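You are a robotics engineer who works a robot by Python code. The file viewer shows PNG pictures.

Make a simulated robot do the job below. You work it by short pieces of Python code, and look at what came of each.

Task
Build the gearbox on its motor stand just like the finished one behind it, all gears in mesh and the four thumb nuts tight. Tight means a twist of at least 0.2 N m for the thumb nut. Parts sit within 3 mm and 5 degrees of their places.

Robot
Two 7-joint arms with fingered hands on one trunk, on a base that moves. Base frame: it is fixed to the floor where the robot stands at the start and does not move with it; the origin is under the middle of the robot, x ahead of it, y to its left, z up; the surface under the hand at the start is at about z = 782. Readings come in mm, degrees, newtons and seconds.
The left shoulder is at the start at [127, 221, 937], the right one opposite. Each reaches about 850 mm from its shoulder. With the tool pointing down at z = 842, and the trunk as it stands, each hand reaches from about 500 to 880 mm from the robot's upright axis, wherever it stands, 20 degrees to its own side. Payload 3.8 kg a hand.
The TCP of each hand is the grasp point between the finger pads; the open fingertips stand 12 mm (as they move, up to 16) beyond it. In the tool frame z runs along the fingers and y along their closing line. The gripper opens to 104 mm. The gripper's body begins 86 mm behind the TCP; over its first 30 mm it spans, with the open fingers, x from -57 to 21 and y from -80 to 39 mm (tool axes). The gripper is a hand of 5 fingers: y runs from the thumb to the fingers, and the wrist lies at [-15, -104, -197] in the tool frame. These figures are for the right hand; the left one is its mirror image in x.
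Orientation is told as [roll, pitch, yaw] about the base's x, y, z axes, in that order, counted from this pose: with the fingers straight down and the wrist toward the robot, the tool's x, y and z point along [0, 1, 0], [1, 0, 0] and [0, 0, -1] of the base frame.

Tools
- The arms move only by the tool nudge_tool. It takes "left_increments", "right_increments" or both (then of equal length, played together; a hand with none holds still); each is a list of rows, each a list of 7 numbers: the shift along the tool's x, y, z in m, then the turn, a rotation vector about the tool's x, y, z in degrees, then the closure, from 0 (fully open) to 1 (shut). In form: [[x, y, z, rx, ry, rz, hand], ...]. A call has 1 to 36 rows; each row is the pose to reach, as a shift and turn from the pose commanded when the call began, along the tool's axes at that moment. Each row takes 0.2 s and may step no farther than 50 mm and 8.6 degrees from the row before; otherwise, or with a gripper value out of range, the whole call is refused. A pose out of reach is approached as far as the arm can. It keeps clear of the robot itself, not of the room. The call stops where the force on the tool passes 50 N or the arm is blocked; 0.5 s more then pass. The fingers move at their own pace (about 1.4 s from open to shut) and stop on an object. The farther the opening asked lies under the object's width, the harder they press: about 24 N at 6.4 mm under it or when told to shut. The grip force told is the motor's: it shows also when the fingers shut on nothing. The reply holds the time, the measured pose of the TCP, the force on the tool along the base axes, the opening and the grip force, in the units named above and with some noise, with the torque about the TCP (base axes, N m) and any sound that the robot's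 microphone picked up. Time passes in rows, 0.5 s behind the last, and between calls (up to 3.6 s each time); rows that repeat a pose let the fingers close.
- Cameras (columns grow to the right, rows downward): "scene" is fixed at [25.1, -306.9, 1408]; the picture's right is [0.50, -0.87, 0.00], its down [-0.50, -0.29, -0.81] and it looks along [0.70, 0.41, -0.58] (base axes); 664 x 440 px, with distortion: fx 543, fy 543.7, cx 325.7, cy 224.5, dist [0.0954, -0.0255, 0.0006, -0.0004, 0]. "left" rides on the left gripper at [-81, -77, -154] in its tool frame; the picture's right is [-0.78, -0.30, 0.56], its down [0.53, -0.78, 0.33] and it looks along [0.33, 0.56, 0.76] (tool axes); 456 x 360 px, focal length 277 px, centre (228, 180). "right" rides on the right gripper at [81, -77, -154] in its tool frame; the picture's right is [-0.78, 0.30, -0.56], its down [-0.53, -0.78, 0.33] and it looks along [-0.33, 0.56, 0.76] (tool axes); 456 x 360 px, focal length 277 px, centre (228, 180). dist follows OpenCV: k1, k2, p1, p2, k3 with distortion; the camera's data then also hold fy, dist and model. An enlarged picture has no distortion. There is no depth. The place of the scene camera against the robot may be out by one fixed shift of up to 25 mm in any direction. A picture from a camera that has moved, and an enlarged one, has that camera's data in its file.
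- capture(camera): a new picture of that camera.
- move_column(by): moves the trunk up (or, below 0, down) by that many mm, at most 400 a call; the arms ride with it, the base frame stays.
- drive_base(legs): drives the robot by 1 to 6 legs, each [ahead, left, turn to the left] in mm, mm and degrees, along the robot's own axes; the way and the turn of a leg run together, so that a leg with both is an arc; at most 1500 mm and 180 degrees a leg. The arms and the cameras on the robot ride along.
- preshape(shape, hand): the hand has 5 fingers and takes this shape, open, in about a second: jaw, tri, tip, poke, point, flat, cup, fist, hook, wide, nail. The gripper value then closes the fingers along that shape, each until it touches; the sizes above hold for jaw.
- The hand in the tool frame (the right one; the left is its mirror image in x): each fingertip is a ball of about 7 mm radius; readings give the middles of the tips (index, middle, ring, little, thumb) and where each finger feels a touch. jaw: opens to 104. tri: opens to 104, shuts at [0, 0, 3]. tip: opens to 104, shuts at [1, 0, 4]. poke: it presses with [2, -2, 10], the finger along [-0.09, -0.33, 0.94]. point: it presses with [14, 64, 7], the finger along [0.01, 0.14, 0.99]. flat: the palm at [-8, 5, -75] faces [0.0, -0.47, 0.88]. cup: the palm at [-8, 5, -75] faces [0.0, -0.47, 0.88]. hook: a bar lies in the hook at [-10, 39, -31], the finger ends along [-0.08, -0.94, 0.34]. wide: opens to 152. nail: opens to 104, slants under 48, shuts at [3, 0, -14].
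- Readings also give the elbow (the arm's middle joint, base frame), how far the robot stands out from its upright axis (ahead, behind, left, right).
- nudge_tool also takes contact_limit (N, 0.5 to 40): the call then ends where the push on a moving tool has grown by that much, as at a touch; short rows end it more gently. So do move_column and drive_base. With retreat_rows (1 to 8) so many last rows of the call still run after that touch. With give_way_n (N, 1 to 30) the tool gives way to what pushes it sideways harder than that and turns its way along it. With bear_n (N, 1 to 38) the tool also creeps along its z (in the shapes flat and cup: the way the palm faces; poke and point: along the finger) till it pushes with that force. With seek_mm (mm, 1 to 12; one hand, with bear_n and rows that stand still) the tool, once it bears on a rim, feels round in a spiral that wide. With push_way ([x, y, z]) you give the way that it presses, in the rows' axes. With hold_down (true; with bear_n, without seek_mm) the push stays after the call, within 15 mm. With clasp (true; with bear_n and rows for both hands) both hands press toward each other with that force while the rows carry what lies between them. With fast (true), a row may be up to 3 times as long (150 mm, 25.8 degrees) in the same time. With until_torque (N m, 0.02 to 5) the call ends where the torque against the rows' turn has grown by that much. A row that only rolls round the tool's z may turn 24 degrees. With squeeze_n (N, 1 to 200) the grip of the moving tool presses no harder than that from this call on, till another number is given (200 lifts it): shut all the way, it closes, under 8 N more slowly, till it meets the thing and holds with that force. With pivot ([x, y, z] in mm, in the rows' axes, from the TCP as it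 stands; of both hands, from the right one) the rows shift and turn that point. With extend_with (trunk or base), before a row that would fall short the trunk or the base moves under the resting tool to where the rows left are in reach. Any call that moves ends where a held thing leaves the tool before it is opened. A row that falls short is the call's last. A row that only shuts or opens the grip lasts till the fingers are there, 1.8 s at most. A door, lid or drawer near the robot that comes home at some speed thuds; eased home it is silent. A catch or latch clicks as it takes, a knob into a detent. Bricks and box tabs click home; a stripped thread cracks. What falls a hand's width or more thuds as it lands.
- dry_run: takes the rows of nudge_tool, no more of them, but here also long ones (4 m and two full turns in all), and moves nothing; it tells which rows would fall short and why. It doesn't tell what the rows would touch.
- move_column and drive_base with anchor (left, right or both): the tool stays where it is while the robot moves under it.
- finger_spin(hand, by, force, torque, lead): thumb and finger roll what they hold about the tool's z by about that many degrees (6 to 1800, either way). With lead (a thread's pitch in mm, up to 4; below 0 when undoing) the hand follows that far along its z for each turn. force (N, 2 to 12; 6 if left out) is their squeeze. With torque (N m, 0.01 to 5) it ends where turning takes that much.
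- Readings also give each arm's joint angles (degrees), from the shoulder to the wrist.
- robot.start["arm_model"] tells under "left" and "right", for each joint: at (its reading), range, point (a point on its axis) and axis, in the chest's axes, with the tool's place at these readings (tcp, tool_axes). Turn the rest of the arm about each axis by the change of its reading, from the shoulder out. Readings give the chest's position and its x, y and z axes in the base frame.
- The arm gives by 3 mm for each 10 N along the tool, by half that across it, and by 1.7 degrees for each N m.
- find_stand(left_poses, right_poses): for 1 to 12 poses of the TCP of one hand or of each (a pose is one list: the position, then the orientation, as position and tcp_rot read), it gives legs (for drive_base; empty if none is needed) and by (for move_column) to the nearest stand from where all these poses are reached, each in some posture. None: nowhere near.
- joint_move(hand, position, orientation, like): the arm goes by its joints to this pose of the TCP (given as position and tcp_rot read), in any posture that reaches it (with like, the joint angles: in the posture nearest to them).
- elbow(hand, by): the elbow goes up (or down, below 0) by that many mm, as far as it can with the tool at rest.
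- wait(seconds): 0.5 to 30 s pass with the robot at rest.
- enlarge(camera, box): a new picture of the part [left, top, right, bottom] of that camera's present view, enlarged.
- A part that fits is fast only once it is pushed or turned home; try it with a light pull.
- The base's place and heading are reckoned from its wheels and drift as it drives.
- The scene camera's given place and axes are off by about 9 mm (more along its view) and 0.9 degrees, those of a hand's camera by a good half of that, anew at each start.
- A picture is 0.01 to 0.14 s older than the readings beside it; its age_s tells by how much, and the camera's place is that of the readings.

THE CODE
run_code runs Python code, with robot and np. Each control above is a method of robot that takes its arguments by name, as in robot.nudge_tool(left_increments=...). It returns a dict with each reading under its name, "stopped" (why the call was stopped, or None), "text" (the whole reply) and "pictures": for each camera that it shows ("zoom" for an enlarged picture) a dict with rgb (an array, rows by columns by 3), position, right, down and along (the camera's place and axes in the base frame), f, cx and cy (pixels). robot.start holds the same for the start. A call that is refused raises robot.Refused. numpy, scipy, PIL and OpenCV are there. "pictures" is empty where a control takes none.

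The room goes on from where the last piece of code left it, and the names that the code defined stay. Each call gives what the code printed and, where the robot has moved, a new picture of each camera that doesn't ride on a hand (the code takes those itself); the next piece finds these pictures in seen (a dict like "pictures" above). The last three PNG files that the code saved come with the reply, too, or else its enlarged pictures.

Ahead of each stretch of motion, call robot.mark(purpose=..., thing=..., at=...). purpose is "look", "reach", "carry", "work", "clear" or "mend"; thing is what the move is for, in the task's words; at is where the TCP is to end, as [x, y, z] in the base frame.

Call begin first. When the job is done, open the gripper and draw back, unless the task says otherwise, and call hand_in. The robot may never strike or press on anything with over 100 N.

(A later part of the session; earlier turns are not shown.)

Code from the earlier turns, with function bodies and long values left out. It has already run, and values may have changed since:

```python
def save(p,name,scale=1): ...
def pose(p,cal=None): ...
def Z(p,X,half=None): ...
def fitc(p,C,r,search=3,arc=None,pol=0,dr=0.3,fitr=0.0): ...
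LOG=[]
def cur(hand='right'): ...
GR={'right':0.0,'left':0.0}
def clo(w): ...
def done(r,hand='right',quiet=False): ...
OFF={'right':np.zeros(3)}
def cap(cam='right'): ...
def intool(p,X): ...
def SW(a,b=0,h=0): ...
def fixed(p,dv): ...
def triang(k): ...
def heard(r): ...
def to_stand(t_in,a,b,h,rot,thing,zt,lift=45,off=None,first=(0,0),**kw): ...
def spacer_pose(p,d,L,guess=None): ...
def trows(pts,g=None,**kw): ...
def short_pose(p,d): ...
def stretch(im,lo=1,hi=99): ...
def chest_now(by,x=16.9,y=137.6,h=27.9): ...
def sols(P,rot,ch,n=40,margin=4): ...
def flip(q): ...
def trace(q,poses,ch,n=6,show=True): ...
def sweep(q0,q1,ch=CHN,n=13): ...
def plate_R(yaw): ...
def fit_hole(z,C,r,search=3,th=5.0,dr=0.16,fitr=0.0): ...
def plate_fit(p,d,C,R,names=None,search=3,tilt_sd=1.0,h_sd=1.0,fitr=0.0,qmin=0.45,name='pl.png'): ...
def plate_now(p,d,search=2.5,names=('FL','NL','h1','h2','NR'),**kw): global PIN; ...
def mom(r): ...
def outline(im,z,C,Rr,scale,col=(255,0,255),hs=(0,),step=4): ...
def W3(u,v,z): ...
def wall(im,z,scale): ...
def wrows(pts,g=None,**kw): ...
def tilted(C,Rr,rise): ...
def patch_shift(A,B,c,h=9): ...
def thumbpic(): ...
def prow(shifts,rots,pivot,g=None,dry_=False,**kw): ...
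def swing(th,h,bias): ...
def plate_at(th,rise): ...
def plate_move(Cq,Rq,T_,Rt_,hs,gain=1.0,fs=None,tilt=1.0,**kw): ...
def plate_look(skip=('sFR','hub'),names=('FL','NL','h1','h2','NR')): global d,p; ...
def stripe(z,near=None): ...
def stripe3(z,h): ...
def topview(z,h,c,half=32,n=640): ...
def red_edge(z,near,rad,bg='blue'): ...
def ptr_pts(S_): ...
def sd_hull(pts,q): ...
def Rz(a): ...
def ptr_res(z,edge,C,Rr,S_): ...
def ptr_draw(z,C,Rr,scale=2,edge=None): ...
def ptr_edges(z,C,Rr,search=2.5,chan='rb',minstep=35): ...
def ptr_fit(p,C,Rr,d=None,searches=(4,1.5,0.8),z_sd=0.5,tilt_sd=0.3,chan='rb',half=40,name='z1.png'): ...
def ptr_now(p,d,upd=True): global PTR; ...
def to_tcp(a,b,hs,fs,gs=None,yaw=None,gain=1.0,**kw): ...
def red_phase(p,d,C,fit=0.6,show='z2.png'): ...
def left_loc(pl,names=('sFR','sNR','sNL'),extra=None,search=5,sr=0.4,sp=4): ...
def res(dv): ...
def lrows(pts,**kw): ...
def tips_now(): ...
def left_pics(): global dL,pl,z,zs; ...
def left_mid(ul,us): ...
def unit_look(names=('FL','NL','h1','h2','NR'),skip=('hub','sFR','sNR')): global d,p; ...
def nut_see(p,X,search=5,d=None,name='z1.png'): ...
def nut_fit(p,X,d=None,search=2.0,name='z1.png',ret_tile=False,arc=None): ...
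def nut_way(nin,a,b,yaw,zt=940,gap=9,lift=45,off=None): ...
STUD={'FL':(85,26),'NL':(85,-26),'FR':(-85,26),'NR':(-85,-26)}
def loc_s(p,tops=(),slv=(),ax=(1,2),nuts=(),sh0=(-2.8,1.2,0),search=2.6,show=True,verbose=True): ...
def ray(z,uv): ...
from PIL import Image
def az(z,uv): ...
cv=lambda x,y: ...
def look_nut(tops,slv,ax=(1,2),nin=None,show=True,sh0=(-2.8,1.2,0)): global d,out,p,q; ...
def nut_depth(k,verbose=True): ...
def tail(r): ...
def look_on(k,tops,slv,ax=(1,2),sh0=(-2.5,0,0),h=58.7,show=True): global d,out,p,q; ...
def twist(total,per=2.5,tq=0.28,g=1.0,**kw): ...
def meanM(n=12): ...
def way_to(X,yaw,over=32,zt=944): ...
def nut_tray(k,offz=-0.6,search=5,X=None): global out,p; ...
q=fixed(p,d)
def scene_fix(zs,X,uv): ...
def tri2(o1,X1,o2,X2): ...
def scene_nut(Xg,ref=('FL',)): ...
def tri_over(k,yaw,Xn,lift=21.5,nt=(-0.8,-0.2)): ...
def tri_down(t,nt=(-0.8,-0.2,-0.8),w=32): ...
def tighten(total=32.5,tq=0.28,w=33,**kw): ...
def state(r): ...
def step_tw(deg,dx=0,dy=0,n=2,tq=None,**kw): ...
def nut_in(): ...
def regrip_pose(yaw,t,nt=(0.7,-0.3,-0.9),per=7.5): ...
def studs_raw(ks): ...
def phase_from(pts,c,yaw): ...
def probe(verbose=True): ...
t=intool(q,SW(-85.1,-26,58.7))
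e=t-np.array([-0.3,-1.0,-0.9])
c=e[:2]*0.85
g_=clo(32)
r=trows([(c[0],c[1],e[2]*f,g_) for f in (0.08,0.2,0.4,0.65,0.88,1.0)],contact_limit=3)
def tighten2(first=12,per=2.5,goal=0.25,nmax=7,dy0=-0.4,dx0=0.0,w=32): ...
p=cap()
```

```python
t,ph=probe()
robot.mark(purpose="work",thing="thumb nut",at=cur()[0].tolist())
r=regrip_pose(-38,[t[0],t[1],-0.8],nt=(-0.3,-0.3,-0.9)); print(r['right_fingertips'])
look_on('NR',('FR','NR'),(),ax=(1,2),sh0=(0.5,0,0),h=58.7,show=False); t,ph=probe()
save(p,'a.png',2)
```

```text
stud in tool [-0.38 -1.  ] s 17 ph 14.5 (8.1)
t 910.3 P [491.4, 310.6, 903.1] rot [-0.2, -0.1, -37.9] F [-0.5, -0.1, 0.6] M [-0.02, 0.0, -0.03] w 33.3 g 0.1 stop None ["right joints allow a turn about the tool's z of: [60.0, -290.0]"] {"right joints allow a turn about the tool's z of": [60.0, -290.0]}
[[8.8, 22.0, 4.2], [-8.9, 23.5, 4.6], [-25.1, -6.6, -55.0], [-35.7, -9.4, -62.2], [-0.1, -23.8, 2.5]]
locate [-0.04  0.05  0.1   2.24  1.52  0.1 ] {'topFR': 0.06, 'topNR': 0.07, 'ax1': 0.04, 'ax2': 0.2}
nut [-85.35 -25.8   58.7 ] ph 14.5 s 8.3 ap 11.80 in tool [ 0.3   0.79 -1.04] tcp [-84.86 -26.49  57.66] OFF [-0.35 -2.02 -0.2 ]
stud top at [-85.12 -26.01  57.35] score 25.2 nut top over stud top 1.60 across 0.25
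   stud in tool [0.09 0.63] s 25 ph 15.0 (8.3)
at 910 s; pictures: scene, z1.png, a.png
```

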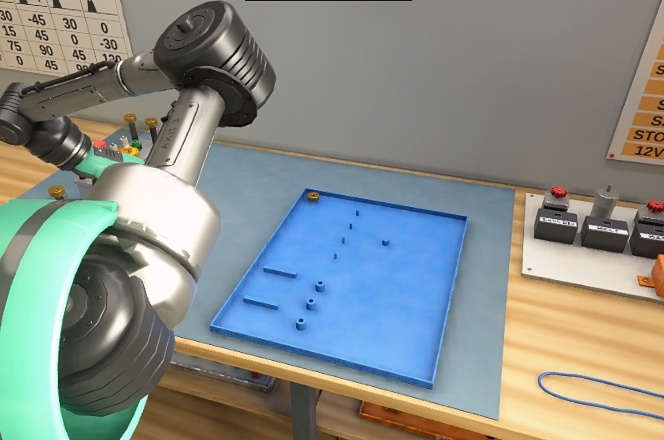

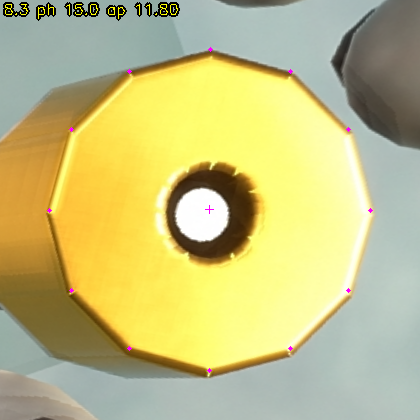

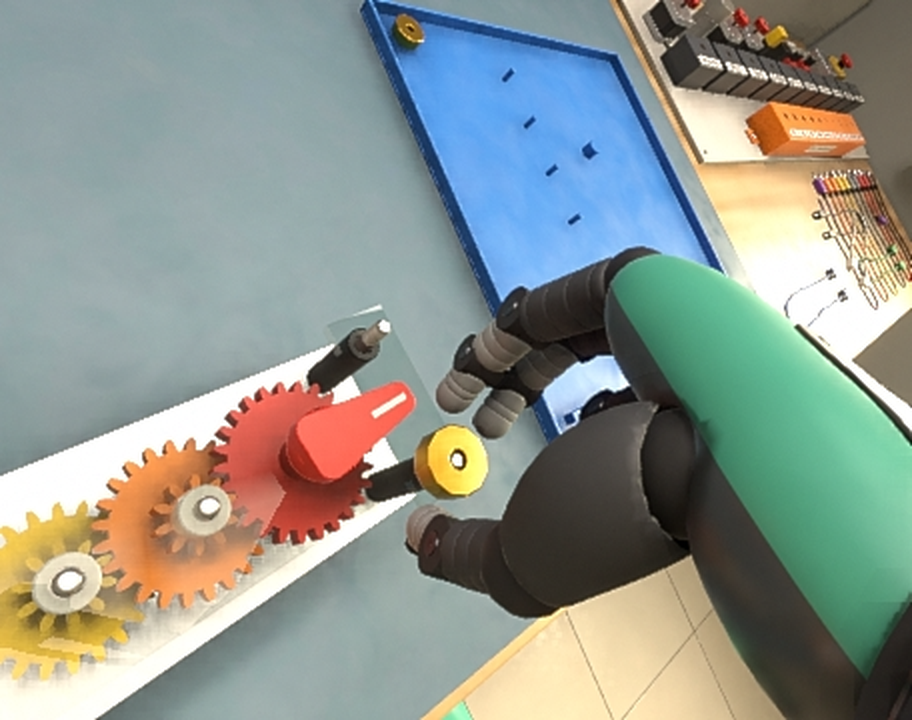

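```python
def tighten3(yaw_min,first=12,per=2.5,goal=0.255,dy0=0.0,dx0=0.0,w=32,xt=-0.6,nmax=22,need=2):
    hist=[]; ok=0
    r=robot.nudge_tool(right_increments=[[dx0/1000,dy0/1000,0,0,0,0,1.0]]*5,squeeze_n=24); GR['right']=1.0; done(r,quiet=True); state(r); t,ph=probe()
    robot.mark(purpose="work",thing="thumb nut",at=cur()[0].tolist())
    r=step_tw(first,n=max(2,int(round(first/2.0)))); 
    for i in range(nmax+1):
        ft=np.array(r['right_fingertips']); Ft=cur()[1].T@np.array(r['right_force']); Fx=Ft[0]
        t,ph=probe(); M=r['right_moment'][2]+(t[0]*Ft[1]-t[1]*Ft[0])/1000; hist.append((round(r['clock'],1),round(float(M),3),ph))
        bad=ft[1,1]-t[1]<9.5 or t[0]>2.6 or t[0]<-3.6 or abs(Fx)>8.5 or ft[0,0]<5.5
        reached=len(hist)>1 and (M+hist[-2][1])/2>=goal-0.005 or M>=goal+0.025
        if reached or bad or i==nmax or r['right_tcp_rot'][2]-per<yaw_min: print('END',M,'bad' if bad else ''); break
        dx=float(np.clip(0.5*(t[0]-xt),0,1.0)) if t[0]>xt+0.4 else (-0.5 if t[0]<-2.3 else 0.0)
        r=step_tw(per if M>0.16 or i>5 else 1.0,dx=dx,n=2)
    robot.mark(purpose="clear",thing="thumb nut",at=cur()[0].tolist())
    r=trows([(0,0,0,clo(w))]); heard(r); t,ph=probe(); print(hist,'final ph',ph)
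    return hist
H_NR2=tighten3(-73,dx0=0.6,dy0=0.6)
p=cap(); save(p,'a.png',2)
```

```text
yaw -38.0 Mz 0.08 F_tool [ 0.51 -1.29 -0.01] g 24.0 tips [[8.4, 13.0, 3.0], [-8.7, 14.2, 4.1], [-0.7, -16.1, 2.4]] touch [[6.6, 10.3, 2.7], [-6.7, 10.5, 2.7], None, None, [0.2, -12.5, 3.6]]
   stud in tool [-1.52  0.73] s 25 ph 14.5 (6.0)
   yaw -50.0 Mz 0.09 F_tool [ 4.3  -1.09 -0.32] g 23.6 tips [[8.9, 13.2, 2.7], [-8.3, 14.3, 3.0], [2.2, -14.7, 3.9]] touch [[5.9, 9.4, 3.0], [-7.9, 11.2, 2.8], None, None, [0.4, -11.5, 3.8]]
   stud in tool [-3.2   0.63] s 25 ph 15.0 (5.1)
   yaw -50.5 Mz 0.12 F_tool [4.4  0.   0.12] g 23.8 tips [[8.9, 13.2, 2.7], [-8.3, 14.3, 3.0], [2.2, -14.7, 3.9]] touch [[5.3, 8.5, 2.9], [-7.8, 11.0, 3.3], None, None, [-0.3, -11.5, 2.4]]
   stud in tool [-3.28  0.64] s 25 ph 14.5 (5.1)
   yaw -51.7 Mz 0.12 F_tool [ 7.92 -1.64  0.3 ] g 23.6 tips [[8.9, 13.2, 2.7], [-8.3, 14.3, 3.0], [1.3, -14.8, 3.7]] touch [[6.9, 8.7, 3.0], [-7.5, 11.4, 3.0], None, None, [0.2, -10.8, 3.5]]
   stud in tool [-3.22  0.64] s 25 ph 14.5 (5.0)
   yaw -52.8 Mz 0.05 F_tool [ 7.63 -2.11 -0.68] g 24.2 tips [[7.9, 12.4, 2.7], [-8.3, 14.3, 3.0], [-0.4, -15.4, 2.6]] touch [[6.8, 9.0, 3.3], [-8.1, 11.2, 3.4], None, None, [-0.6, -11.2, 3.5]]
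   stud in tool [-3.41  0.76] s 25 ph 13.5 (5.2)
   yaw -53.6 Mz 0.08 F_tool [ 8.78 -4.83  0.6 ] g 23.5 tips [[7.9, 12.4, 2.7], [-8.3, 14.3, 3.0], [-0.4, -15.4, 2.6]] touch [[6.0, 8.6, 3.7], [-8.2, 11.1, 3.1], None, None, [-0.1, -11.5, 3.9]]
   stud in tool [-3.39  0.45] s 25 ph 14.0 (5.1)
END 0.0924057319289971 bad
t 918.7 P [492.5, 311.3, 902.9] rot [0.3, -0.1, -53.6] F [-1.1, 0.0, 0.6] M [0.0, -0.01, 0.0] w 35.0 g 0.1 stop None ["right joints allow a turn about the tool's z of: [30.0, -310.0]"] {'right_mean force': [0.85, 1.78, -0.94], "right joints allow a turn about the tool's z of": [30.0, -310.0]}
['right_mean force: [0.85, 1.78, -0.94]']
   stud in tool [-1.06 -0.56] s 25 ph 14.0 (8.0)
[(914.1, 0.091, 15.0), (914.7, 0.117, 14.5), (915.3, 0.12, 14.5), (916.3, 0.051, 13.5), (916.8, 0.092, 14.0)] final ph 14.0
at 919 s; pictures: scene, z1.png, a.png
```

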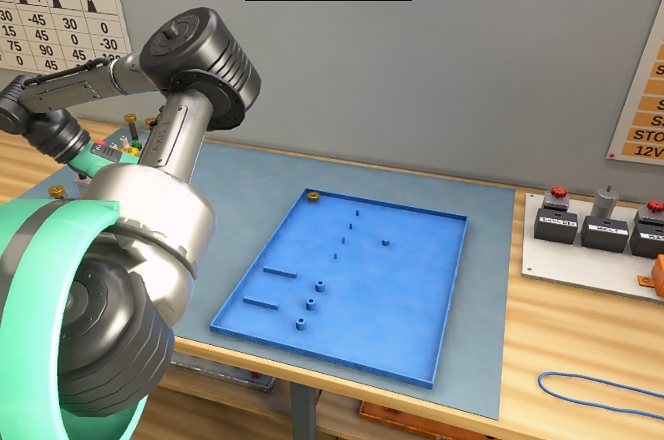

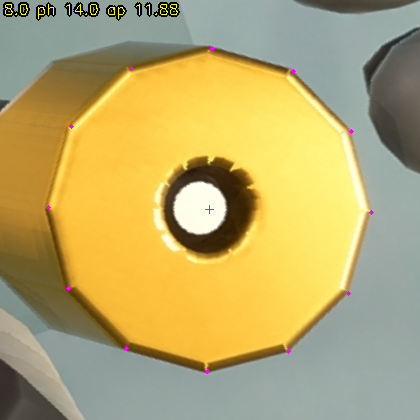

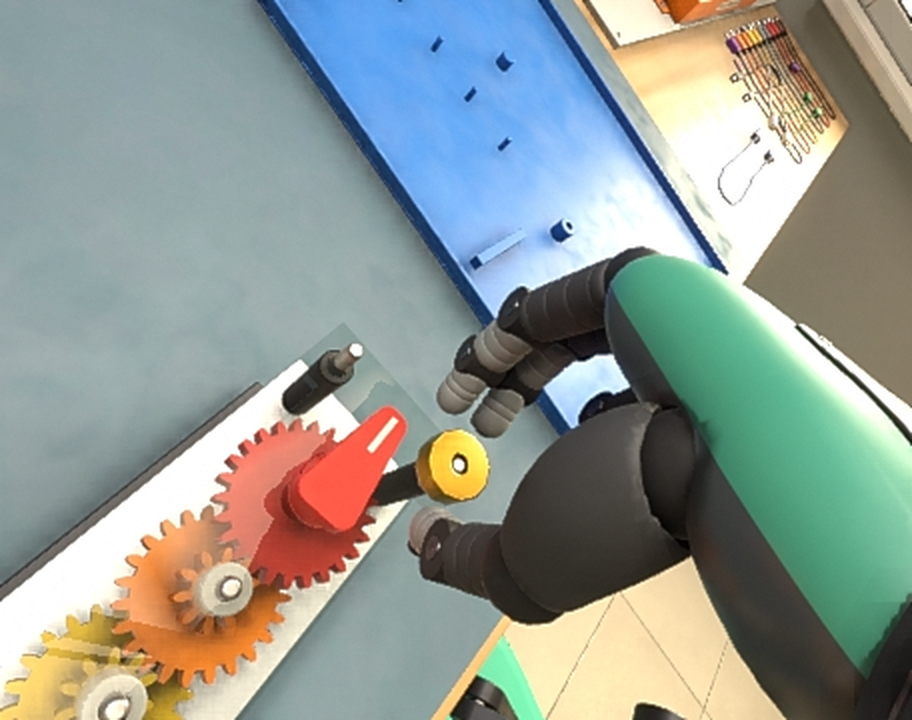

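```python
robot.mark(purpose="mend",thing="thumb nut",at=cur()[0].tolist())
r=trows([(-1.1,0,0,GR['right'])]); t,ph=probe()
print(t)
```

```text
t 919.3 P [489.6, 308.2, 903.3] rot [0.1, -0.1, -53.6] F [-0.8, 0.4, 0.6] M [0.02, -0.01, -0.04] w 35.0 g 0.0 stop None ["right joints allow a turn about the tool's z of: [30.0, -310.0]"] {"right joints allow a turn about the tool's z of": [30.0, -310.0]}
   stud in tool [ 2.09 -0.54] s 25 ph 14.5 (8.1)
[ 2.09 -0.54  0.66]
at 919 s; pictures: scene, z1.png
```

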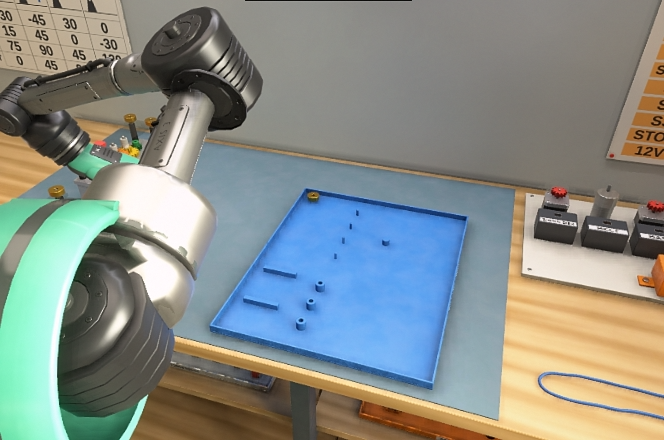

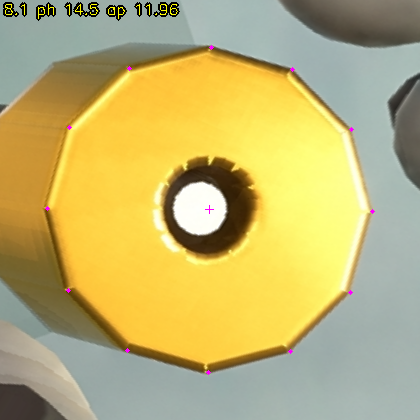

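```python
r=robot.nudge_tool(right_increments=[[0.0002,0,0,0,0,1.2,GR['right']]]); done(r); t,ph=probe()
if -0.8<t[0]<1.1:
    def tighten4(yaw_min,first=11,per=2.0,goal=0.255,dy0=0.0,dx0=0.0,w=31,xt=-0.3,nmax=22,wait_per=0.7):
        hist=[]
        r=robot.nudge_tool(right_increments=[[dx0/1000,dy0/1000,0,0,0,0,1.0]]*4,squeeze_n=24); GR['right']=1.0; done(r,quiet=True); state(r); t,ph=probe()
        robot.mark(purpose="work",thing="thumb nut",at=cur()[0].tolist())
        r=step_tw(first,n=max(2,int(round(first/2.0)))); 
        for i in range(nmax+1):
            ft=np.array(r['right_fingertips']); Ft=cur()[1].T@np.array(r['right_force']); Fx=Ft[0]
            t,ph=probe(); M=r['right_moment'][2]+(t[0]*Ft[1]-t[1]*Ft[0])/1000; hist.append((round(r['clock'],1),round(float(M),3),ph))
            bad=ft[1,1]-t[1]<9.5 or t[0]>2.8 or t[0]<-3.6 or abs(Fx)>8.5 or ft[0,0]<5.5
            reached=len(hist)>1 and (M+hist[-2][1])/2>=goal-0.005 or M>=goal+0.025
            if reached or bad or i==nmax or r['right_tcp_rot'][2]-per<yaw_min: print('END',M,'bad' if bad else ''); break
            dx=float(np.clip(0.4*(t[0]-xt),0,0.8)) if t[0]>xt+0.7 else 0.0
            lag=ft[4,0]<-1.4
            r=step_tw(wait_per if (M<0.16 and lag and i<5) else per,dx=dx,n=2)
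        robot.mark(purpose="clear",thing="thumb nut",at=cur()[0].tolist())
        r=trows([(0,0,0,clo(w))]); heard(r); t,ph=probe(); print(hist,'final ph',ph)
        return hist
    H_NR3=tighten4(-77)
p=cap(); save(p,'a.png',2)
```

```text
t 919.7 P [489.7, 308.4, 903.6] rot [-0.4, -0.1, -55.1] F [-0.4, -0.4, -0.7] M [-0.03, 0.0, -0.03] w 35.0 g 0.0 stop None ["right joints allow a turn about the tool's z of: [30.0, -310.0]"] {"right joints allow a turn about the tool's z of": [30.0, -310.0]}
   stud in tool [ 2.25 -0.97] s 25 ph 14.0 (8.2)
at 920 s; pictures: scene, z1.png, a.png
```

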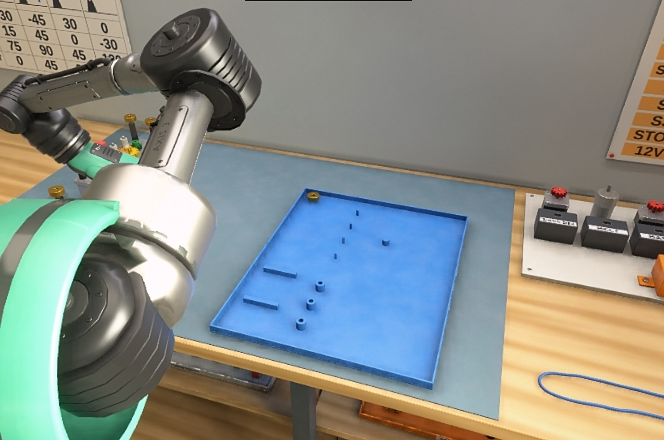

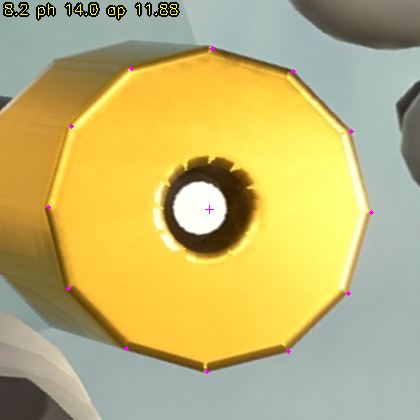

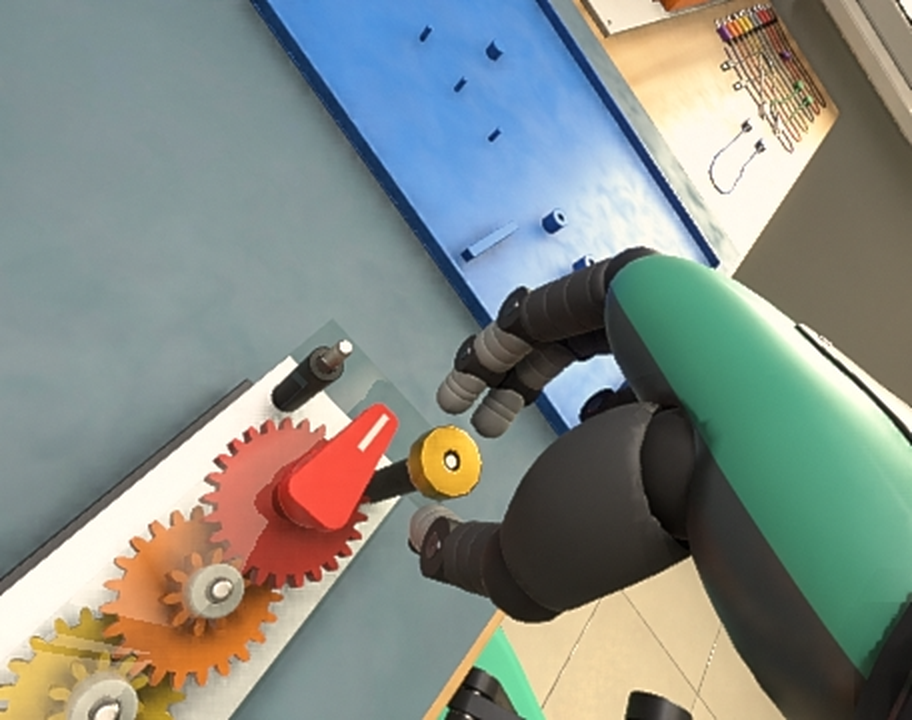

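```python
def tighten5(yaw_min,per=2.5,goal=0.255,dy0=0.0,dx0=0.0,w=31,xt=-0.4,nmax=26,win=(-1.2,1.0)):
    hist=[]
    r=robot.nudge_tool(right_increments=[[dx0/1000,dy0/1000,0,0,0,0,1.0]]*4,squeeze_n=24); GR['right']=1.0; done(r,quiet=True); state(r); t,ph=probe()
    if not win[0]<t[0]<win[1]: print('off centre in the grip'); return None
    robot.mark(purpose="work",thing="thumb nut",at=cur()[0].tolist())
    y0=r['right_tcp_rot'][2]; waits=0
    r=step_tw(5,n=3,dx=float(np.clip(0.5*(t[0]-xt)-0.3,-0.7,0.4)))
    for i in range(nmax+1):
        ft=np.array(r['right_fingertips']); Ft=cur()[1].T@np.array(r['right_force']); Fx=Ft[0]
        t,ph=probe(); M=r['right_moment'][2]+(t[0]*Ft[1]-t[1]*Ft[0])/1000; hist.append((round(r['clock'],1),round(float(M),3),ph))
        bad=ft[1,1]-t[1]<9.5 or t[0]>2.8 or t[0]<-3.4 or abs(Fx)>8.5 or ft[0,0]<5.5
        reached=len(hist)>1 and (M+hist[-2][1])/2>=goal-0.005 or M>=goal+0.025
        if reached or bad or i==nmax or r['right_tcp_rot'][2]-2<yaw_min: print('END',M,'bad' if bad else ''); break
        e=t[0]-xt; dx=float(np.clip(0.45*e,-0.6,0.8)) if abs(e)>0.6 and (abs(Fx)<5.5 or Fx*e>0) else 0.0
        lag=ft[4,0]<-1.8 and r['right_touch'] and r['right_touch'][4] and r['right_touch'][4][0]<-1.5
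        if y0-r['right_tcp_rot'][2]<8: a_=4.5
        elif M<0.16 and lag and waits<4: a_=0.7; waits+=1
        else: a_=per
        r=step_tw(a_,dx=dx,n=2)
    robot.mark(purpose="clear",thing="thumb nut",at=cur()[0].tolist())
    r=trows([(0,0,0,clo(w))]); heard(r); t,ph=probe(); print(hist,'final ph',ph)
    return hist
g_=clo(31)
r=robot.nudge_tool(right_increments=[[0.0008,0,0,0,0,-4,g_],[0.0013,-0.0003,0,0,0,-7,g_]]); GR['right']=g_; done(r); t,ph=probe()
```

```text
t 920.6 P [489.8, 310.3, 901.1] rot [0.1, -0.2, -48.3] F [0.0, 0.1, -0.5] M [-0.03, 0.04, 0.01] w 29.4 g 0.0 stop None ["right joints allow a turn about the tool's z of: [50.0, -300.0]"] {"right joints allow a turn about the tool's z of": [50.0, -300.0]}
   stud in tool [0.23 0.46] s 25 ph 15.0 (8.0)
at 921 s; pictures: scene, z1.png
```

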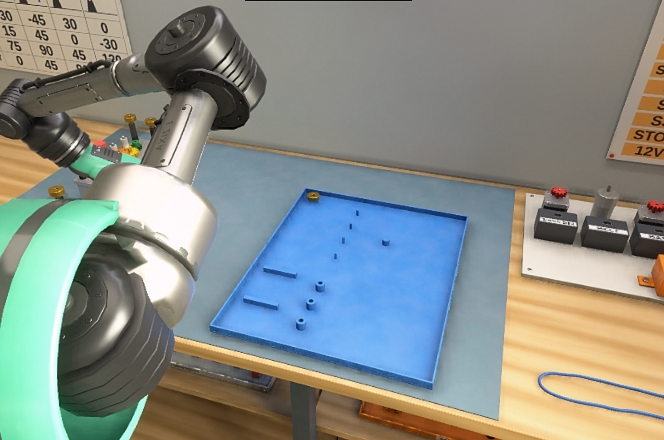

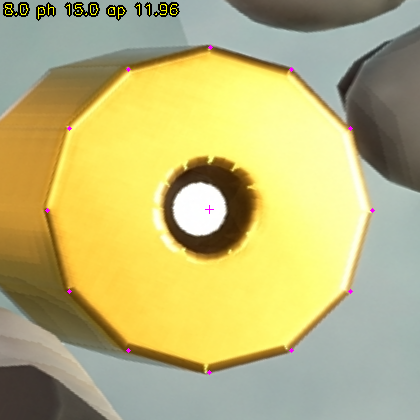

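```python
CUR={'k':'NR','tops':('FR','NR'),'ax':(1,2)}
def probe(verbose=True):
    p_=cap(); d_=loc_s(p_,tops=CUR['tops'],ax=CUR['ax'],sh0=(0,0,0),search=4,show=False,verbose=False); q_=fixed(p_,d_)
    X=SW(*STUD[CUR['k']],57.35); z=fixed(Z(p_,X),d_); C,rr,s_=fitc(z,X,2.0,search=2,pol=-1); t=intool(q_,C)
    o_=nut_fit(p_,C+[0,0,1.5],d=d_,search=0.8)
    if verbose: print('   stud in tool',t,'s %.0f'%s_,'ph %.1f (%.1f)'%(o_[1],o_[2]),'OFF',OFF['right'])
    return t,float(o_[1])
t,ph=probe()
```

```text
stud in tool [ 0.69  0.05 -0.19] s 25 ph 14.5 (8.0) OFF [-1.98 -1.86 -1.7 ]
at 921 s; pictures: z1.png
```

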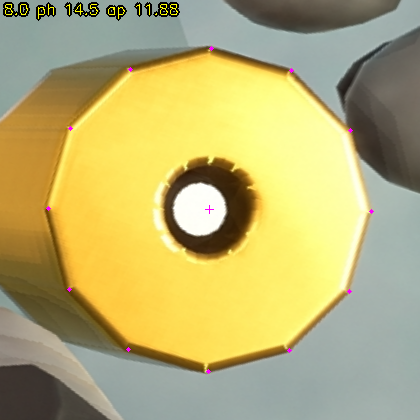

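```python
H_NR3=tighten5(-76,xt=-0.2,win=(-1.0,1.3))
p=cap(); save(p,'a.png',2)
```

```text
yaw -48.4 Mz -0.05 F_tool [ 0.95  0.44 -1.4 ] g 24.1 tips [[8.9, 12.7, 3.6], [-9.0, 13.7, 3.7], [1.9, -17.6, 3.2]] touch [[7.3, 9.5, 3.9], [-6.5, 10.3, 3.8], None, None, [0.5, -12.5, 3.1]]
   stud in tool [ 0.16 -0.12 -0.22] s 25 ph 15.5 (5.7) OFF [-2.09 -2.   -1.77]
   yaw -52.9 Mz 0.04 F_tool [2.54 0.79 0.11] g 24.2 tips [[9.8, 13.3, 3.4], [-8.6, 14.3, 4.0], [-0.2, -17.5, 3.4]] touch [[8.2, 9.5, 3.9], [-7.1, 10.4, 4.1], None, None, [-1.6, -12.1, 3.0]]
   stud in tool [ 0.05 -0.15 -0.06] s 25 ph 15.0 (5.7) OFF [-1.73 -1.24 -0.53]
   yaw -57.7 Mz 0.03 F_tool [2.74 0.9  0.61] g 24.1 tips [[9.8, 11.8, 3.8], [-8.6, 14.3, 4.0], [-2.0, -16.6, 3.1]] touch [[7.2, 8.7, 3.3], [-6.5, 10.3, 4.4], None, None, [-2.3, -11.9, 2.7]]
   stud in tool [-0.52 -0.15 -0.03] s 24 ph 15.0 (5.9) OFF [-1.8  -1.25 -0.56]
   yaw -58.1 Mz 0.08 F_tool [ 3.52 -0.16 -0.89] g 23.6 tips [[9.8, 11.8, 3.8], [-8.6, 14.3, 4.0], [-2.0, -16.6, 3.1]] touch [[7.1, 8.2, 3.8], [-6.1, 9.8, 3.9], None, None, [-1.9, -11.8, 2.8]]
   stud in tool [-0.63 -0.2  -0.27] s 25 ph 14.5 (6.0) OFF [-1.87 -1.22 -0.52]
   yaw -58.9 Mz 0.09 F_tool [ 3.31  1.3  -0.89] g 24.1 tips [[9.8, 11.8, 3.8], [-8.6, 14.3, 4.0], [-2.0, -16.6, 3.1]] touch [[7.0, 8.7, 3.7], [-7.0, 11.4, 4.4], None, None, [-2.2, -12.0, 2.4]]
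   stud in tool [-0.17 -0.24 -0.06] s 25 ph 13.0 (5.9) OFF [-1.75 -1.28 -0.53]
   yaw -59.1 Mz 0.08 F_tool [ 2.35  0.36 -0.09] g 23.7 tips [[9.8, 11.8, 3.8], [-8.6, 14.3, 4.0], [-2.0, -16.6, 3.1]] touch [[7.6, 8.9, 4.5], [-7.2, 9.6, 4.2], None, None, [-1.2, -12.1, 3.0]]
   stud in tool [-0.06 -0.32 -0.12] s 25 ph 13.5 (5.9) OFF [-1.71 -1.14 -0.47]
   yaw -61.9 Mz 0.16 F_tool [1.67 1.12 1.3 ] g 24.0 tips [[9.8, 11.8, 3.8], [-8.6, 14.3, 4.0], [-2.0, -16.6, 3.1]] touch [[6.9, 9.4, 3.6], [-5.9, 11.1, 4.2], None, None, [-0.8, -11.6, 2.8]]
   stud in tool [-0.16 -0.31 -0.11] s 23 ph 15.5 (5.8) OFF [-1.78 -1.16 -0.48]
   yaw -64.2 Mz 0.13 F_tool [2.42 0.73 0.91] g 23.7 tips [[9.8, 11.8, 3.8], [-8.6, 14.3, 4.0], [-0.3, -16.0, 2.4]] touch [[7.8, 9.3, 3.9], [-6.8, 11.0, 4.5], None, None, [-1.3, -12.5, 2.2]]
   stud in tool [ 0.09 -0.33 -0.24] s 21 ph 12.5 (5.9) OFF [-1.76 -1.09 -0.35]
   yaw -66.8 Mz 0.14 F_tool [ 2.42 -0.81 -0.19] g 23.6 tips [[9.8, 11.8, 3.8], [-9.0, 14.3, 4.2], [0.9, -16.3, 2.3]] touch [[7.6, 9.2, 4.1], [-5.8, 10.7, 4.0], None, None, [-0.2, -10.6, 2.4]]
   stud in tool [-0.36 -0.17 -0.05] s 18 ph 14.0 (5.4) OFF [-1.74 -1.18 -0.45]
   yaw -69.1 Mz 0.18 F_tool [ 2.23 -0.22 -0.29] g 24.4 tips [[9.8, 11.8, 3.8], [-9.0, 14.3, 4.2], [0.5, -15.3, 1.8]] touch [[6.7, 9.1, 4.2], [-5.9, 11.1, 4.5], None, None, [0.0, -10.9, 2.3]]
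   stud in tool [-0.56 -0.14 -0.28] s 16 ph 14.5 (5.5) OFF [-1.82 -1.16 -0.31]
   yaw -71.8 Mz 0.21 F_tool [ 3.23  0.12 -0.49] g 24.0 tips [[9.8, 11.8, 3.8], [-9.0, 14.3, 4.2], [-1.3, -15.9, 1.2]] touch [[7.3, 9.0, 4.5], [-6.1, 11.2, 3.8], None, None, [-1.5, -11.4, 2.2]]
   stud in tool [-0.81  0.06 -0.3 ] s 14 ph 13.5 (5.6) OFF [-0.1  -2.16 -0.19]
   yaw -74.2 Mz 0.23 F_tool [ 5.72 -0.77  0.52] g 24.3 tips [[9.8, 11.8, 3.8], [-8.7, 14.2, 4.5], [-1.3, -15.9, 1.2]] touch [[6.6, 8.7, 4.3], [-6.1, 11.3, 3.1], None, None, [0.2, -11.2, 1.6]]
   stud in tool [-0.51 -0.12 -0.31] s 12 ph 11.5 (5.5) OFF [-0.07 -2.12 -0.19]
END 0.2310968802003708 
t 932.0 P [490.5, 310.6, 903.1] rot [0.2, -0.3, -74.3] F [-0.6, 0.0, 0.3] M [0.0, 0.01, -0.03] w 32.9 g 0.1 stop None ["right joints allow a turn about the tool's z of: [10.0, -330.0]"] {'right_mean force': [1.4, 0.37, -0.17], "right joints allow a turn about the tool's z of": [10.0, -330.0]}
['right_mean force: [1.4, 0.37, -0.17]']
   stud in tool [ 0.29 -0.12  0.38] s 14 ph 13.0 (8.1) OFF [-1.5  -1.75 -0.27]
[(923.3, 0.04, 15.0), (923.9, 0.03, 15.0), (924.5, 0.081, 14.5), (925.2, 0.091, 13.0), (925.6, 0.081, 13.5), (926.4, 0.16, 15.5), (927.0, 0.131, 12.5), (927.9, 0.141, 14.0), (928.5, 0.18, 14.5), (929.4, 0.21, 13.5), (930.1, 0.231, 11.5)] final ph 13.0
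at 932 s; pictures: scene, z1.png, a.png
```

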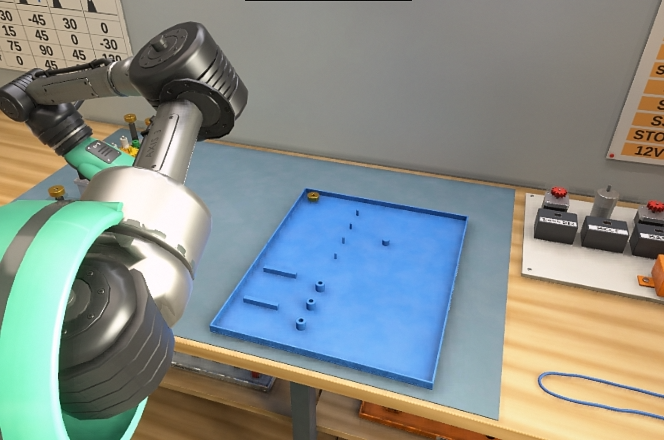

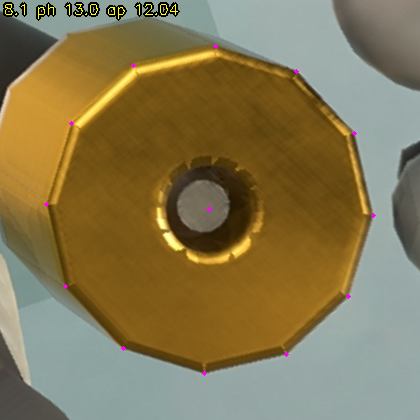

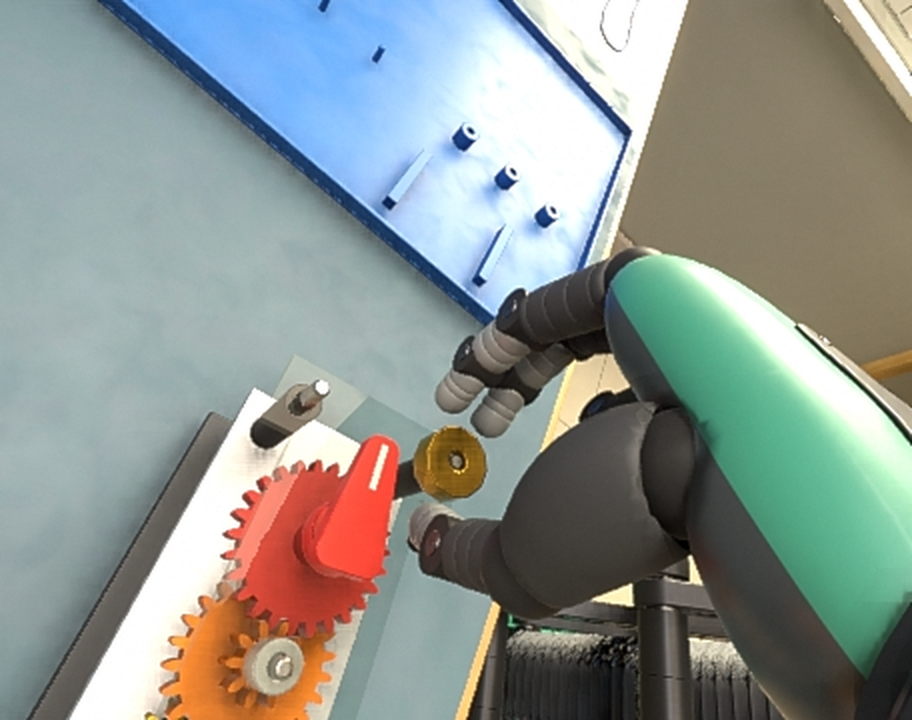

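```python
p=cap(); d=loc_s(p,tops=('FR','NR'),ax=(2,),sh0=(0,0,0),search=4,show=False); q=fixed(p,d)
import cv2
z=fixed(Z(p,SW(-66,0,61.4),half=60),d); im=z['rgb'].astype(int)
# rectify at the blade's top level, in stand axes
aa=np.arange(-110,-30,0.1); bb=np.arange(-45,45,0.1)
G=np.array([[SW(a_,b_,61.4) for a_ in aa[::2]] for b_ in bb[::2]]); Rc,o=pose(z); V=(G-o)@Rc
u=V[...,0]/V[...,2]*z['f']+z['cx']; v=V[...,1]/V[...,2]*z['f']+z['cy']
R_=cv2.remap(z['rgb'],u.astype(np.float32),v.astype(np.float32),cv2.INTER_LINEAR)
R_=cv2.resize(R_,None,fx=2,fy=2)
for a_ in range(-110,-30,10):
    x=int((a_+110)*10); cv2.line(R_,(x,0),(x,899),(0,255,255),1); cv2.putText(R_,str(a_),(x+2,14),0,0.5,(0,0,0),1)
for b_ in range(-40,45,10):
    y=int((b_+45)*10); cv2.line(R_,(0,y),(799,y),(0,255,255),1); cv2.putText(R_,str(b_),(2,y-2),0,0.5,(0,0,0),1)
Image.fromarray(R_).save('a.png')
```

```text
locate [-0.04  0.    0.05  1.77  0.15  0.62] {'topFR': 0.07, 'topNR': 0.07, 'ax2': 0.24}
at 932 s; pictures: a.png
```

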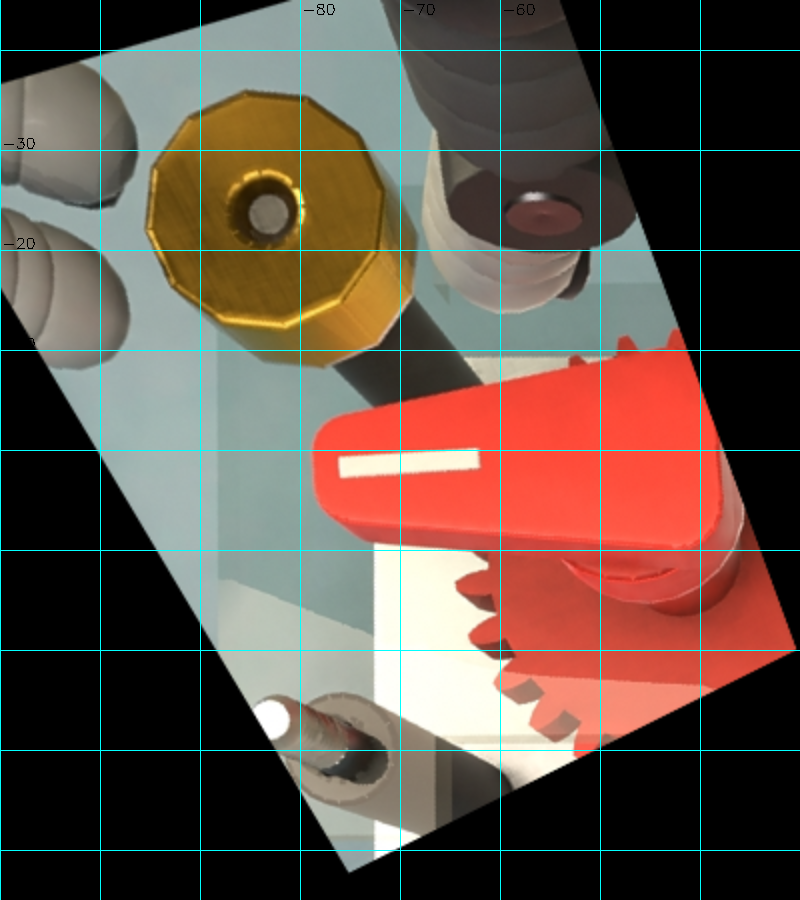

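```python
t,ph=probe()
robot.mark(purpose="work",thing="thumb nut",at=cur()[0].tolist())
r=regrip_pose(-38,[t[0],t[1],t[2]-1.35],nt=(0.0,-0.5,-1.1)); print(r['right_fingertips'])
t,ph=probe()
print(robot.dry_run(right_increments=[[0,0,0,0,0,a_,GR['right']] for a_ in (8,16,24,32,40,46)])['text'])
```

```text
stud in tool [ 0.3  -0.17  0.37] s 14 ph 12.5 (8.0) OFF [-1.5  -1.74 -0.26]
t 933.6 P [490.3, 310.7, 902.7] rot [-0.3, 0.2, -38.6] F [0.5, 0.5, -0.1] M [0.0, -0.01, -0.04] w 32.6 g 0.0 stop None ["right joints allow a turn about the tool's z of: [60.0, -290.0]"] {"right joints allow a turn about the tool's z of": [60.0, -290.0]}
[[9.1, 21.6, 4.2], [-7.2, 23.6, 3.2], [-24.7, -7.4, -54.7], [-36.1, -7.9, -61.9], [0.3, -24.1, 2.5]]
   stud in tool [1.19 0.09 0.31] s 25 ph 13.0 (8.3) OFF [-1.23 -1.01 -0.61]
every row is in reach
right fingertips at the last pose, as now bent (base frame): [[502.0, 289.0, 898.0], [485.0, 286.0, 899.0], [465.0, 315.0, 957.0], [454.0, 315.0, 964.0], [488.0, 334.0, 899.0]]
at 934 s; pictures: scene, z1.png
```

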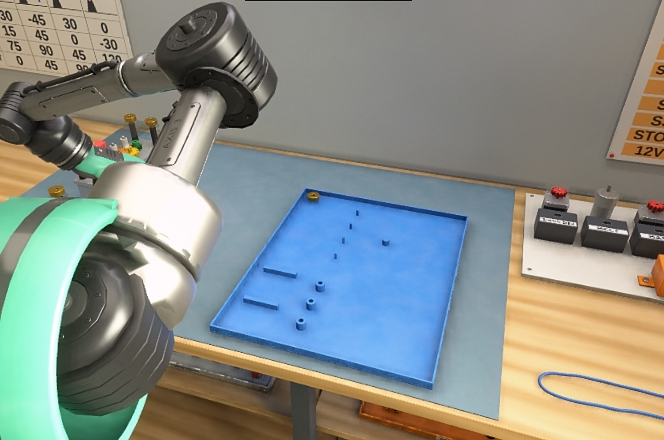

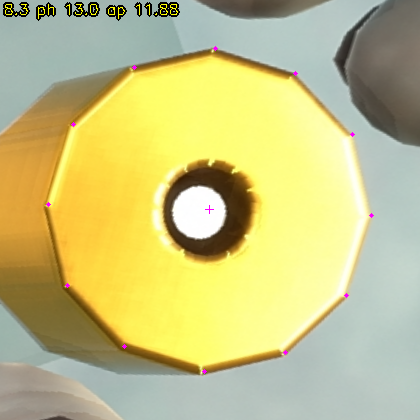

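```python
H_NR4=tighten5(-83.5,per=3.0,xt=-0.1,win=(-1.0,1.6))
p=cap(); save(p,'a.png',2)
```

```text
yaw -38.6 Mz -0.04 F_tool [-0.19  1.05 -0.3 ] g 20.9 tips [[9.3, 13.6, 3.3], [-10.8, 13.3, 2.6], [-1.6, -16.3, 2.8]] touch [[8.6, 10.6, 3.9], [-7.5, 8.8, 3.0], None, None, [-0.1, -12.3, 2.7]]
   stud in tool [1.06 0.07 0.17] s 25 ph 13.0 (6.1) OFF [-1.22 -1.   -0.56]
   yaw -43.2 Mz 0.04 F_tool [-1.98 -0.06 -0.89] g 23.9 tips [[7.6, 14.2, 4.7], [-7.8, 12.5, 3.8], [-1.6, -16.3, 3.7]] touch [[6.3, 10.3, 4.3], [-7.0, 9.0, 3.4], None, None, [-1.4, -11.7, 2.5]]
   stud in tool [ 0.44 -0.38  0.17] s 25 ph 11.5 (5.6) OFF [-2.4  -1.51 -1.56]
   yaw -47.5 Mz 0.12 F_tool [-1.26  0.34  0.5 ] g 23.6 tips [[7.6, 14.2, 4.7], [-8.0, 13.2, 3.7], [-2.8, -15.8, 2.7]] touch [[6.2, 10.5, 4.9], [-5.7, 10.0, 3.4], None, None, [-0.6, -12.0, 3.3]]
   stud in tool [ 0.41 -0.34  0.39] s 25 ph 13.0 (5.4) OFF [-2.36 -1.37 -1.48]
   yaw -50.4 Mz 0.21 F_tool [ 1.85 -0.67 -0.41] g 24.5 tips [[7.6, 14.2, 4.7], [-9.0, 14.1, 4.1], [-2.6, -15.7, 1.6]] touch [[5.2, 9.4, 4.1], [-6.5, 10.1, 4.5], None, None, [-0.5, -12.0, 2.0]]
   stud in tool [ 0.14 -0.12  0.48] s 25 ph 11.5 (5.6) OFF [-2.4  -1.37 -1.56]
   yaw -53.4 Mz 0.18 F_tool [-2.02  0.87 -0.59] g 23.9 tips [[10.4, 13.1, 3.9], [-9.0, 14.1, 4.1], [-2.6, -15.7, 1.6]] touch [[8.9, 8.8, 4.5], [-7.0, 10.3, 4.3], None, None, [-0.8, -12.2, 2.6]]
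   stud in tool [ 0.56 -0.05  0.26] s 25 ph 11.0 (5.8) OFF [-2.36 -1.51 -1.56]
   yaw -56.4 Mz 0.24 F_tool [-4.27  1.36 -0.78] g 24.5 tips [[10.4, 13.1, 3.9], [-9.0, 14.1, 4.1], [-2.6, -15.7, 1.6]] touch [[8.6, 8.9, 3.9], [-7.1, 9.7, 3.8], None, None, [-0.6, -11.2, 2.5]]
   stud in tool [0.87 0.07 0.15] s 25 ph 11.0 (5.8) OFF [-1.77 -1.86 -1.15]
   yaw -59.0 Mz 0.24 F_tool [-3.73  1.14 -0.58] g 24.4 tips [[10.4, 13.1, 3.9], [-9.0, 14.1, 4.1], [-2.4, -16.1, 2.7]] touch [[8.1, 8.8, 4.4], [-6.5, 10.7, 4.1], None, None, [0.3, -12.2, 3.2]]
   stud in tool [ 1.02 -0.02  0.26] s 23 ph 7.5 (5.8) OFF [-1.78 -1.88 -1.16]
   yaw -62.1 Mz 0.03 F_tool [-6.66  9.81  1.04] g 23.9 tips [[9.2, 4.5, 3.0], [-6.6, 7.1, 2.2], [11.5, 2.5, -2.6]] touch [None, [-5.0, 2.6, 3.5], None, None, None]
    stopped in row 2 (right hand): the held thing left the tool; the commanded pose 
   stud in tool [ -4.54 -10.74  -0.05] s 6 ph 19.0 (2.6) OFF [-5.64 -3.89 -1.24]
END -0.08611289938110585 bad
t 943.5 P [495.6, 302.8, 899.3] rot [-0.3, -0.6, -62.3] F [-0.8, 1.0, 0.2] M [0.0, -0.04, 0.01] w 33.8 g 0.1 stop None ["right joints allow a turn about the tool's z of: [20.0, -310.0]", 'heard: pop'] {'right_mean force': [3.64, -2.43, 0.81], 'right_touch': [None, None, None, None, [-3.7, -23.4, 4.3]], "right joints allow a turn about the tool's z of": [20.0, -310.0]}
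['right_mean force: [3.64, -2.43, 0.81]', 'heard: pop']
   stud in tool [ -3.92 -10.68  -1.19] s 23 ph 9.5 (8.1) OFF [-5.28 -2.39 -2.42]
[(936.4, 0.039, 11.5), (937.1, 0.12, 13.0), (937.9, 0.21, 11.5), (938.6, 0.18, 11.0), (939.2, 0.241, 11.0), (939.8, 0.241, 7.5), (940.8, -0.086, 19.0)] final ph 9.5
at 944 s; pictures: scene, z1.png, a.png
```

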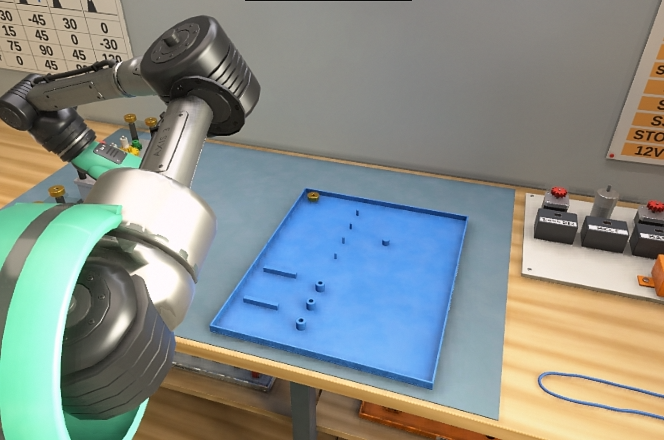

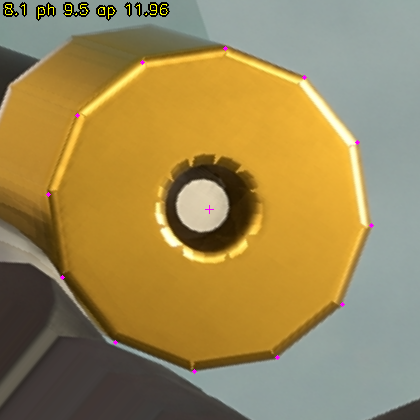

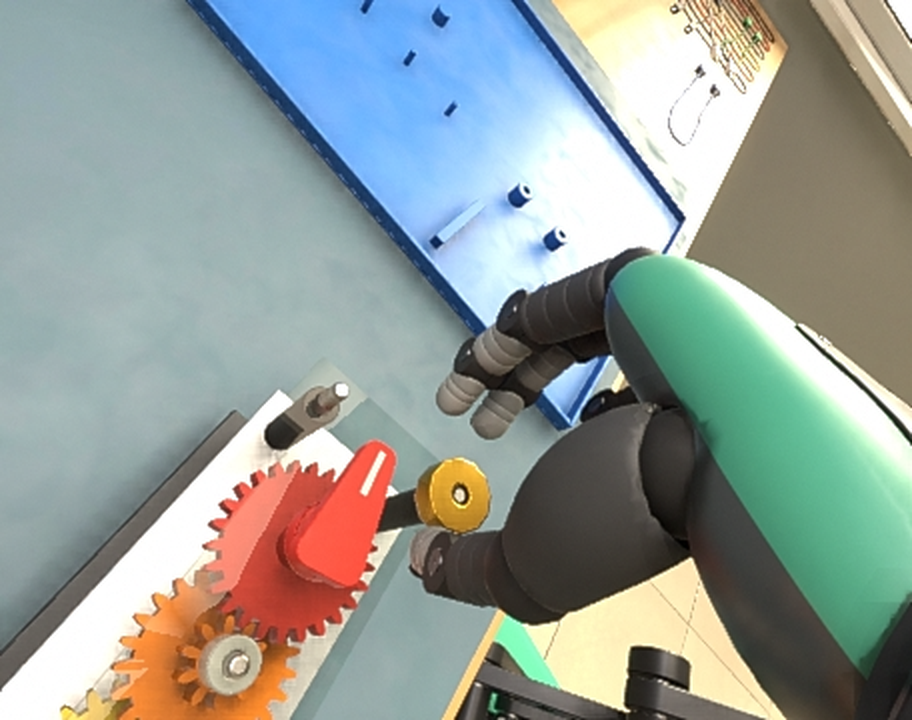

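```python
print(LOG[-2]['text'][LOG[-2]['text'].find('right_position'):]); print('----'); print(LOG[-1]['text'][LOG[-1]['text'].find('right_position'):])
p=cap(); A=studs_raw(('FR','NR')); w=A['FR']-A['NR']; print('yaw',np.degrees(np.arctan2(w[1],w[0])),np.linalg.norm(w),OFF)
```

```text
right_position: [493.9, 303.8, 901.7]
right_tcp_rot: [-0.6, -0.4, -62.1]
right_force: [-1.3, -11.8, -0.9]
right_moment: [-0.02, 0.0, 0.03]
right_gripper_width: 4.6
right_gripper_force: 23.9
right_shape: tri
right_fingertips: [[9.2, 4.5, 3.0], [-6.6, 7.1, 2.2], [-24.4, -3.8, -66.2], [-36.9, -5.9, -71.4], [11.5, 2.5, -2.6]]
right_touch: [-, [-5.0, 2.6, 3.5], -, -, -]
right_joint angles: [122.0, 10.6, -115.3, 86.6, 99.1, -106.4, 157.5]
right_elbow: [435.4, 77.1, 1193.6]
right joints allow a turn about the tool's z of: [20.0, -310.0]
trunk travel left (down, up): [-183.0, 274.0]
robot x, y, heading: [16.8, 137.6, 27.9]
stands out: [536.0, 385.0, 580.0, 335.0]
chest position: [37.8, 150.2, 1107.3]
chest axes: [[0.8684, 0.4562, -0.1942], [-0.4648, 0.8854, 0.0012], [0.1725, 0.0892, 0.981]]
stopped in row 2 (right hand): the held thing left the tool; the commanded pose is now the measured one
----
right_position: [495.6, 302.8, 899.3]
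right_tcp_rot: [-0.3, -0.6, -62.3]
right_force: [-0.8, 1.0, 0.2]
right_mean force: [3.64, -2.43, 0.81]
right_moment: [0.0, -0.04, 0.01]
right_gripper_width: 33.8
right_gripper_force: 0.1
right_shape: tri
right_fingertips: [[9.0, 22.4, 3.4], [-8.8, 23.3, 4.0], [-25.2, -6.9, -54.5], [-35.1, -7.7, -62.0], [-2.7, -29.3, 3.6]]
right_touch: [-, -, -, -, [-3.7, -23.4, 4.3]]
right_joint angles: [122.0, 11.0, -115.4, 87.0, 99.0, -106.4, 157.7]
right_elbow: [434.2, 74.3, 1192.8]
right joints allow a turn about the tool's z of: [20.0, -310.0]
trunk travel left (down, up): [-183.0, 273.0]
robot x, y, heading: [16.7, 137.7, 27.9]
stands out: [536.0, 385.0, 581.0, 335.0]
chest position: [38.1, 150.9, 1108.1]
chest axes: [[0.8682, 0.4562, -0.195], [-0.4651, 0.8853, 0.0002], [0.1727, 0.0905, 0.9808]]
heard: pop
FR [ 1.43 -3.67  0.  ] 18.27404
NR [ 2.59 -3.2   0.  ] 22.087734
yaw 17.26077194907939 51.539538031368856 {'right': array([-1.01, -2.94, -1.38])}
at 944 s; pictures: 3563_zoom.png, 3564_zoom.png
```

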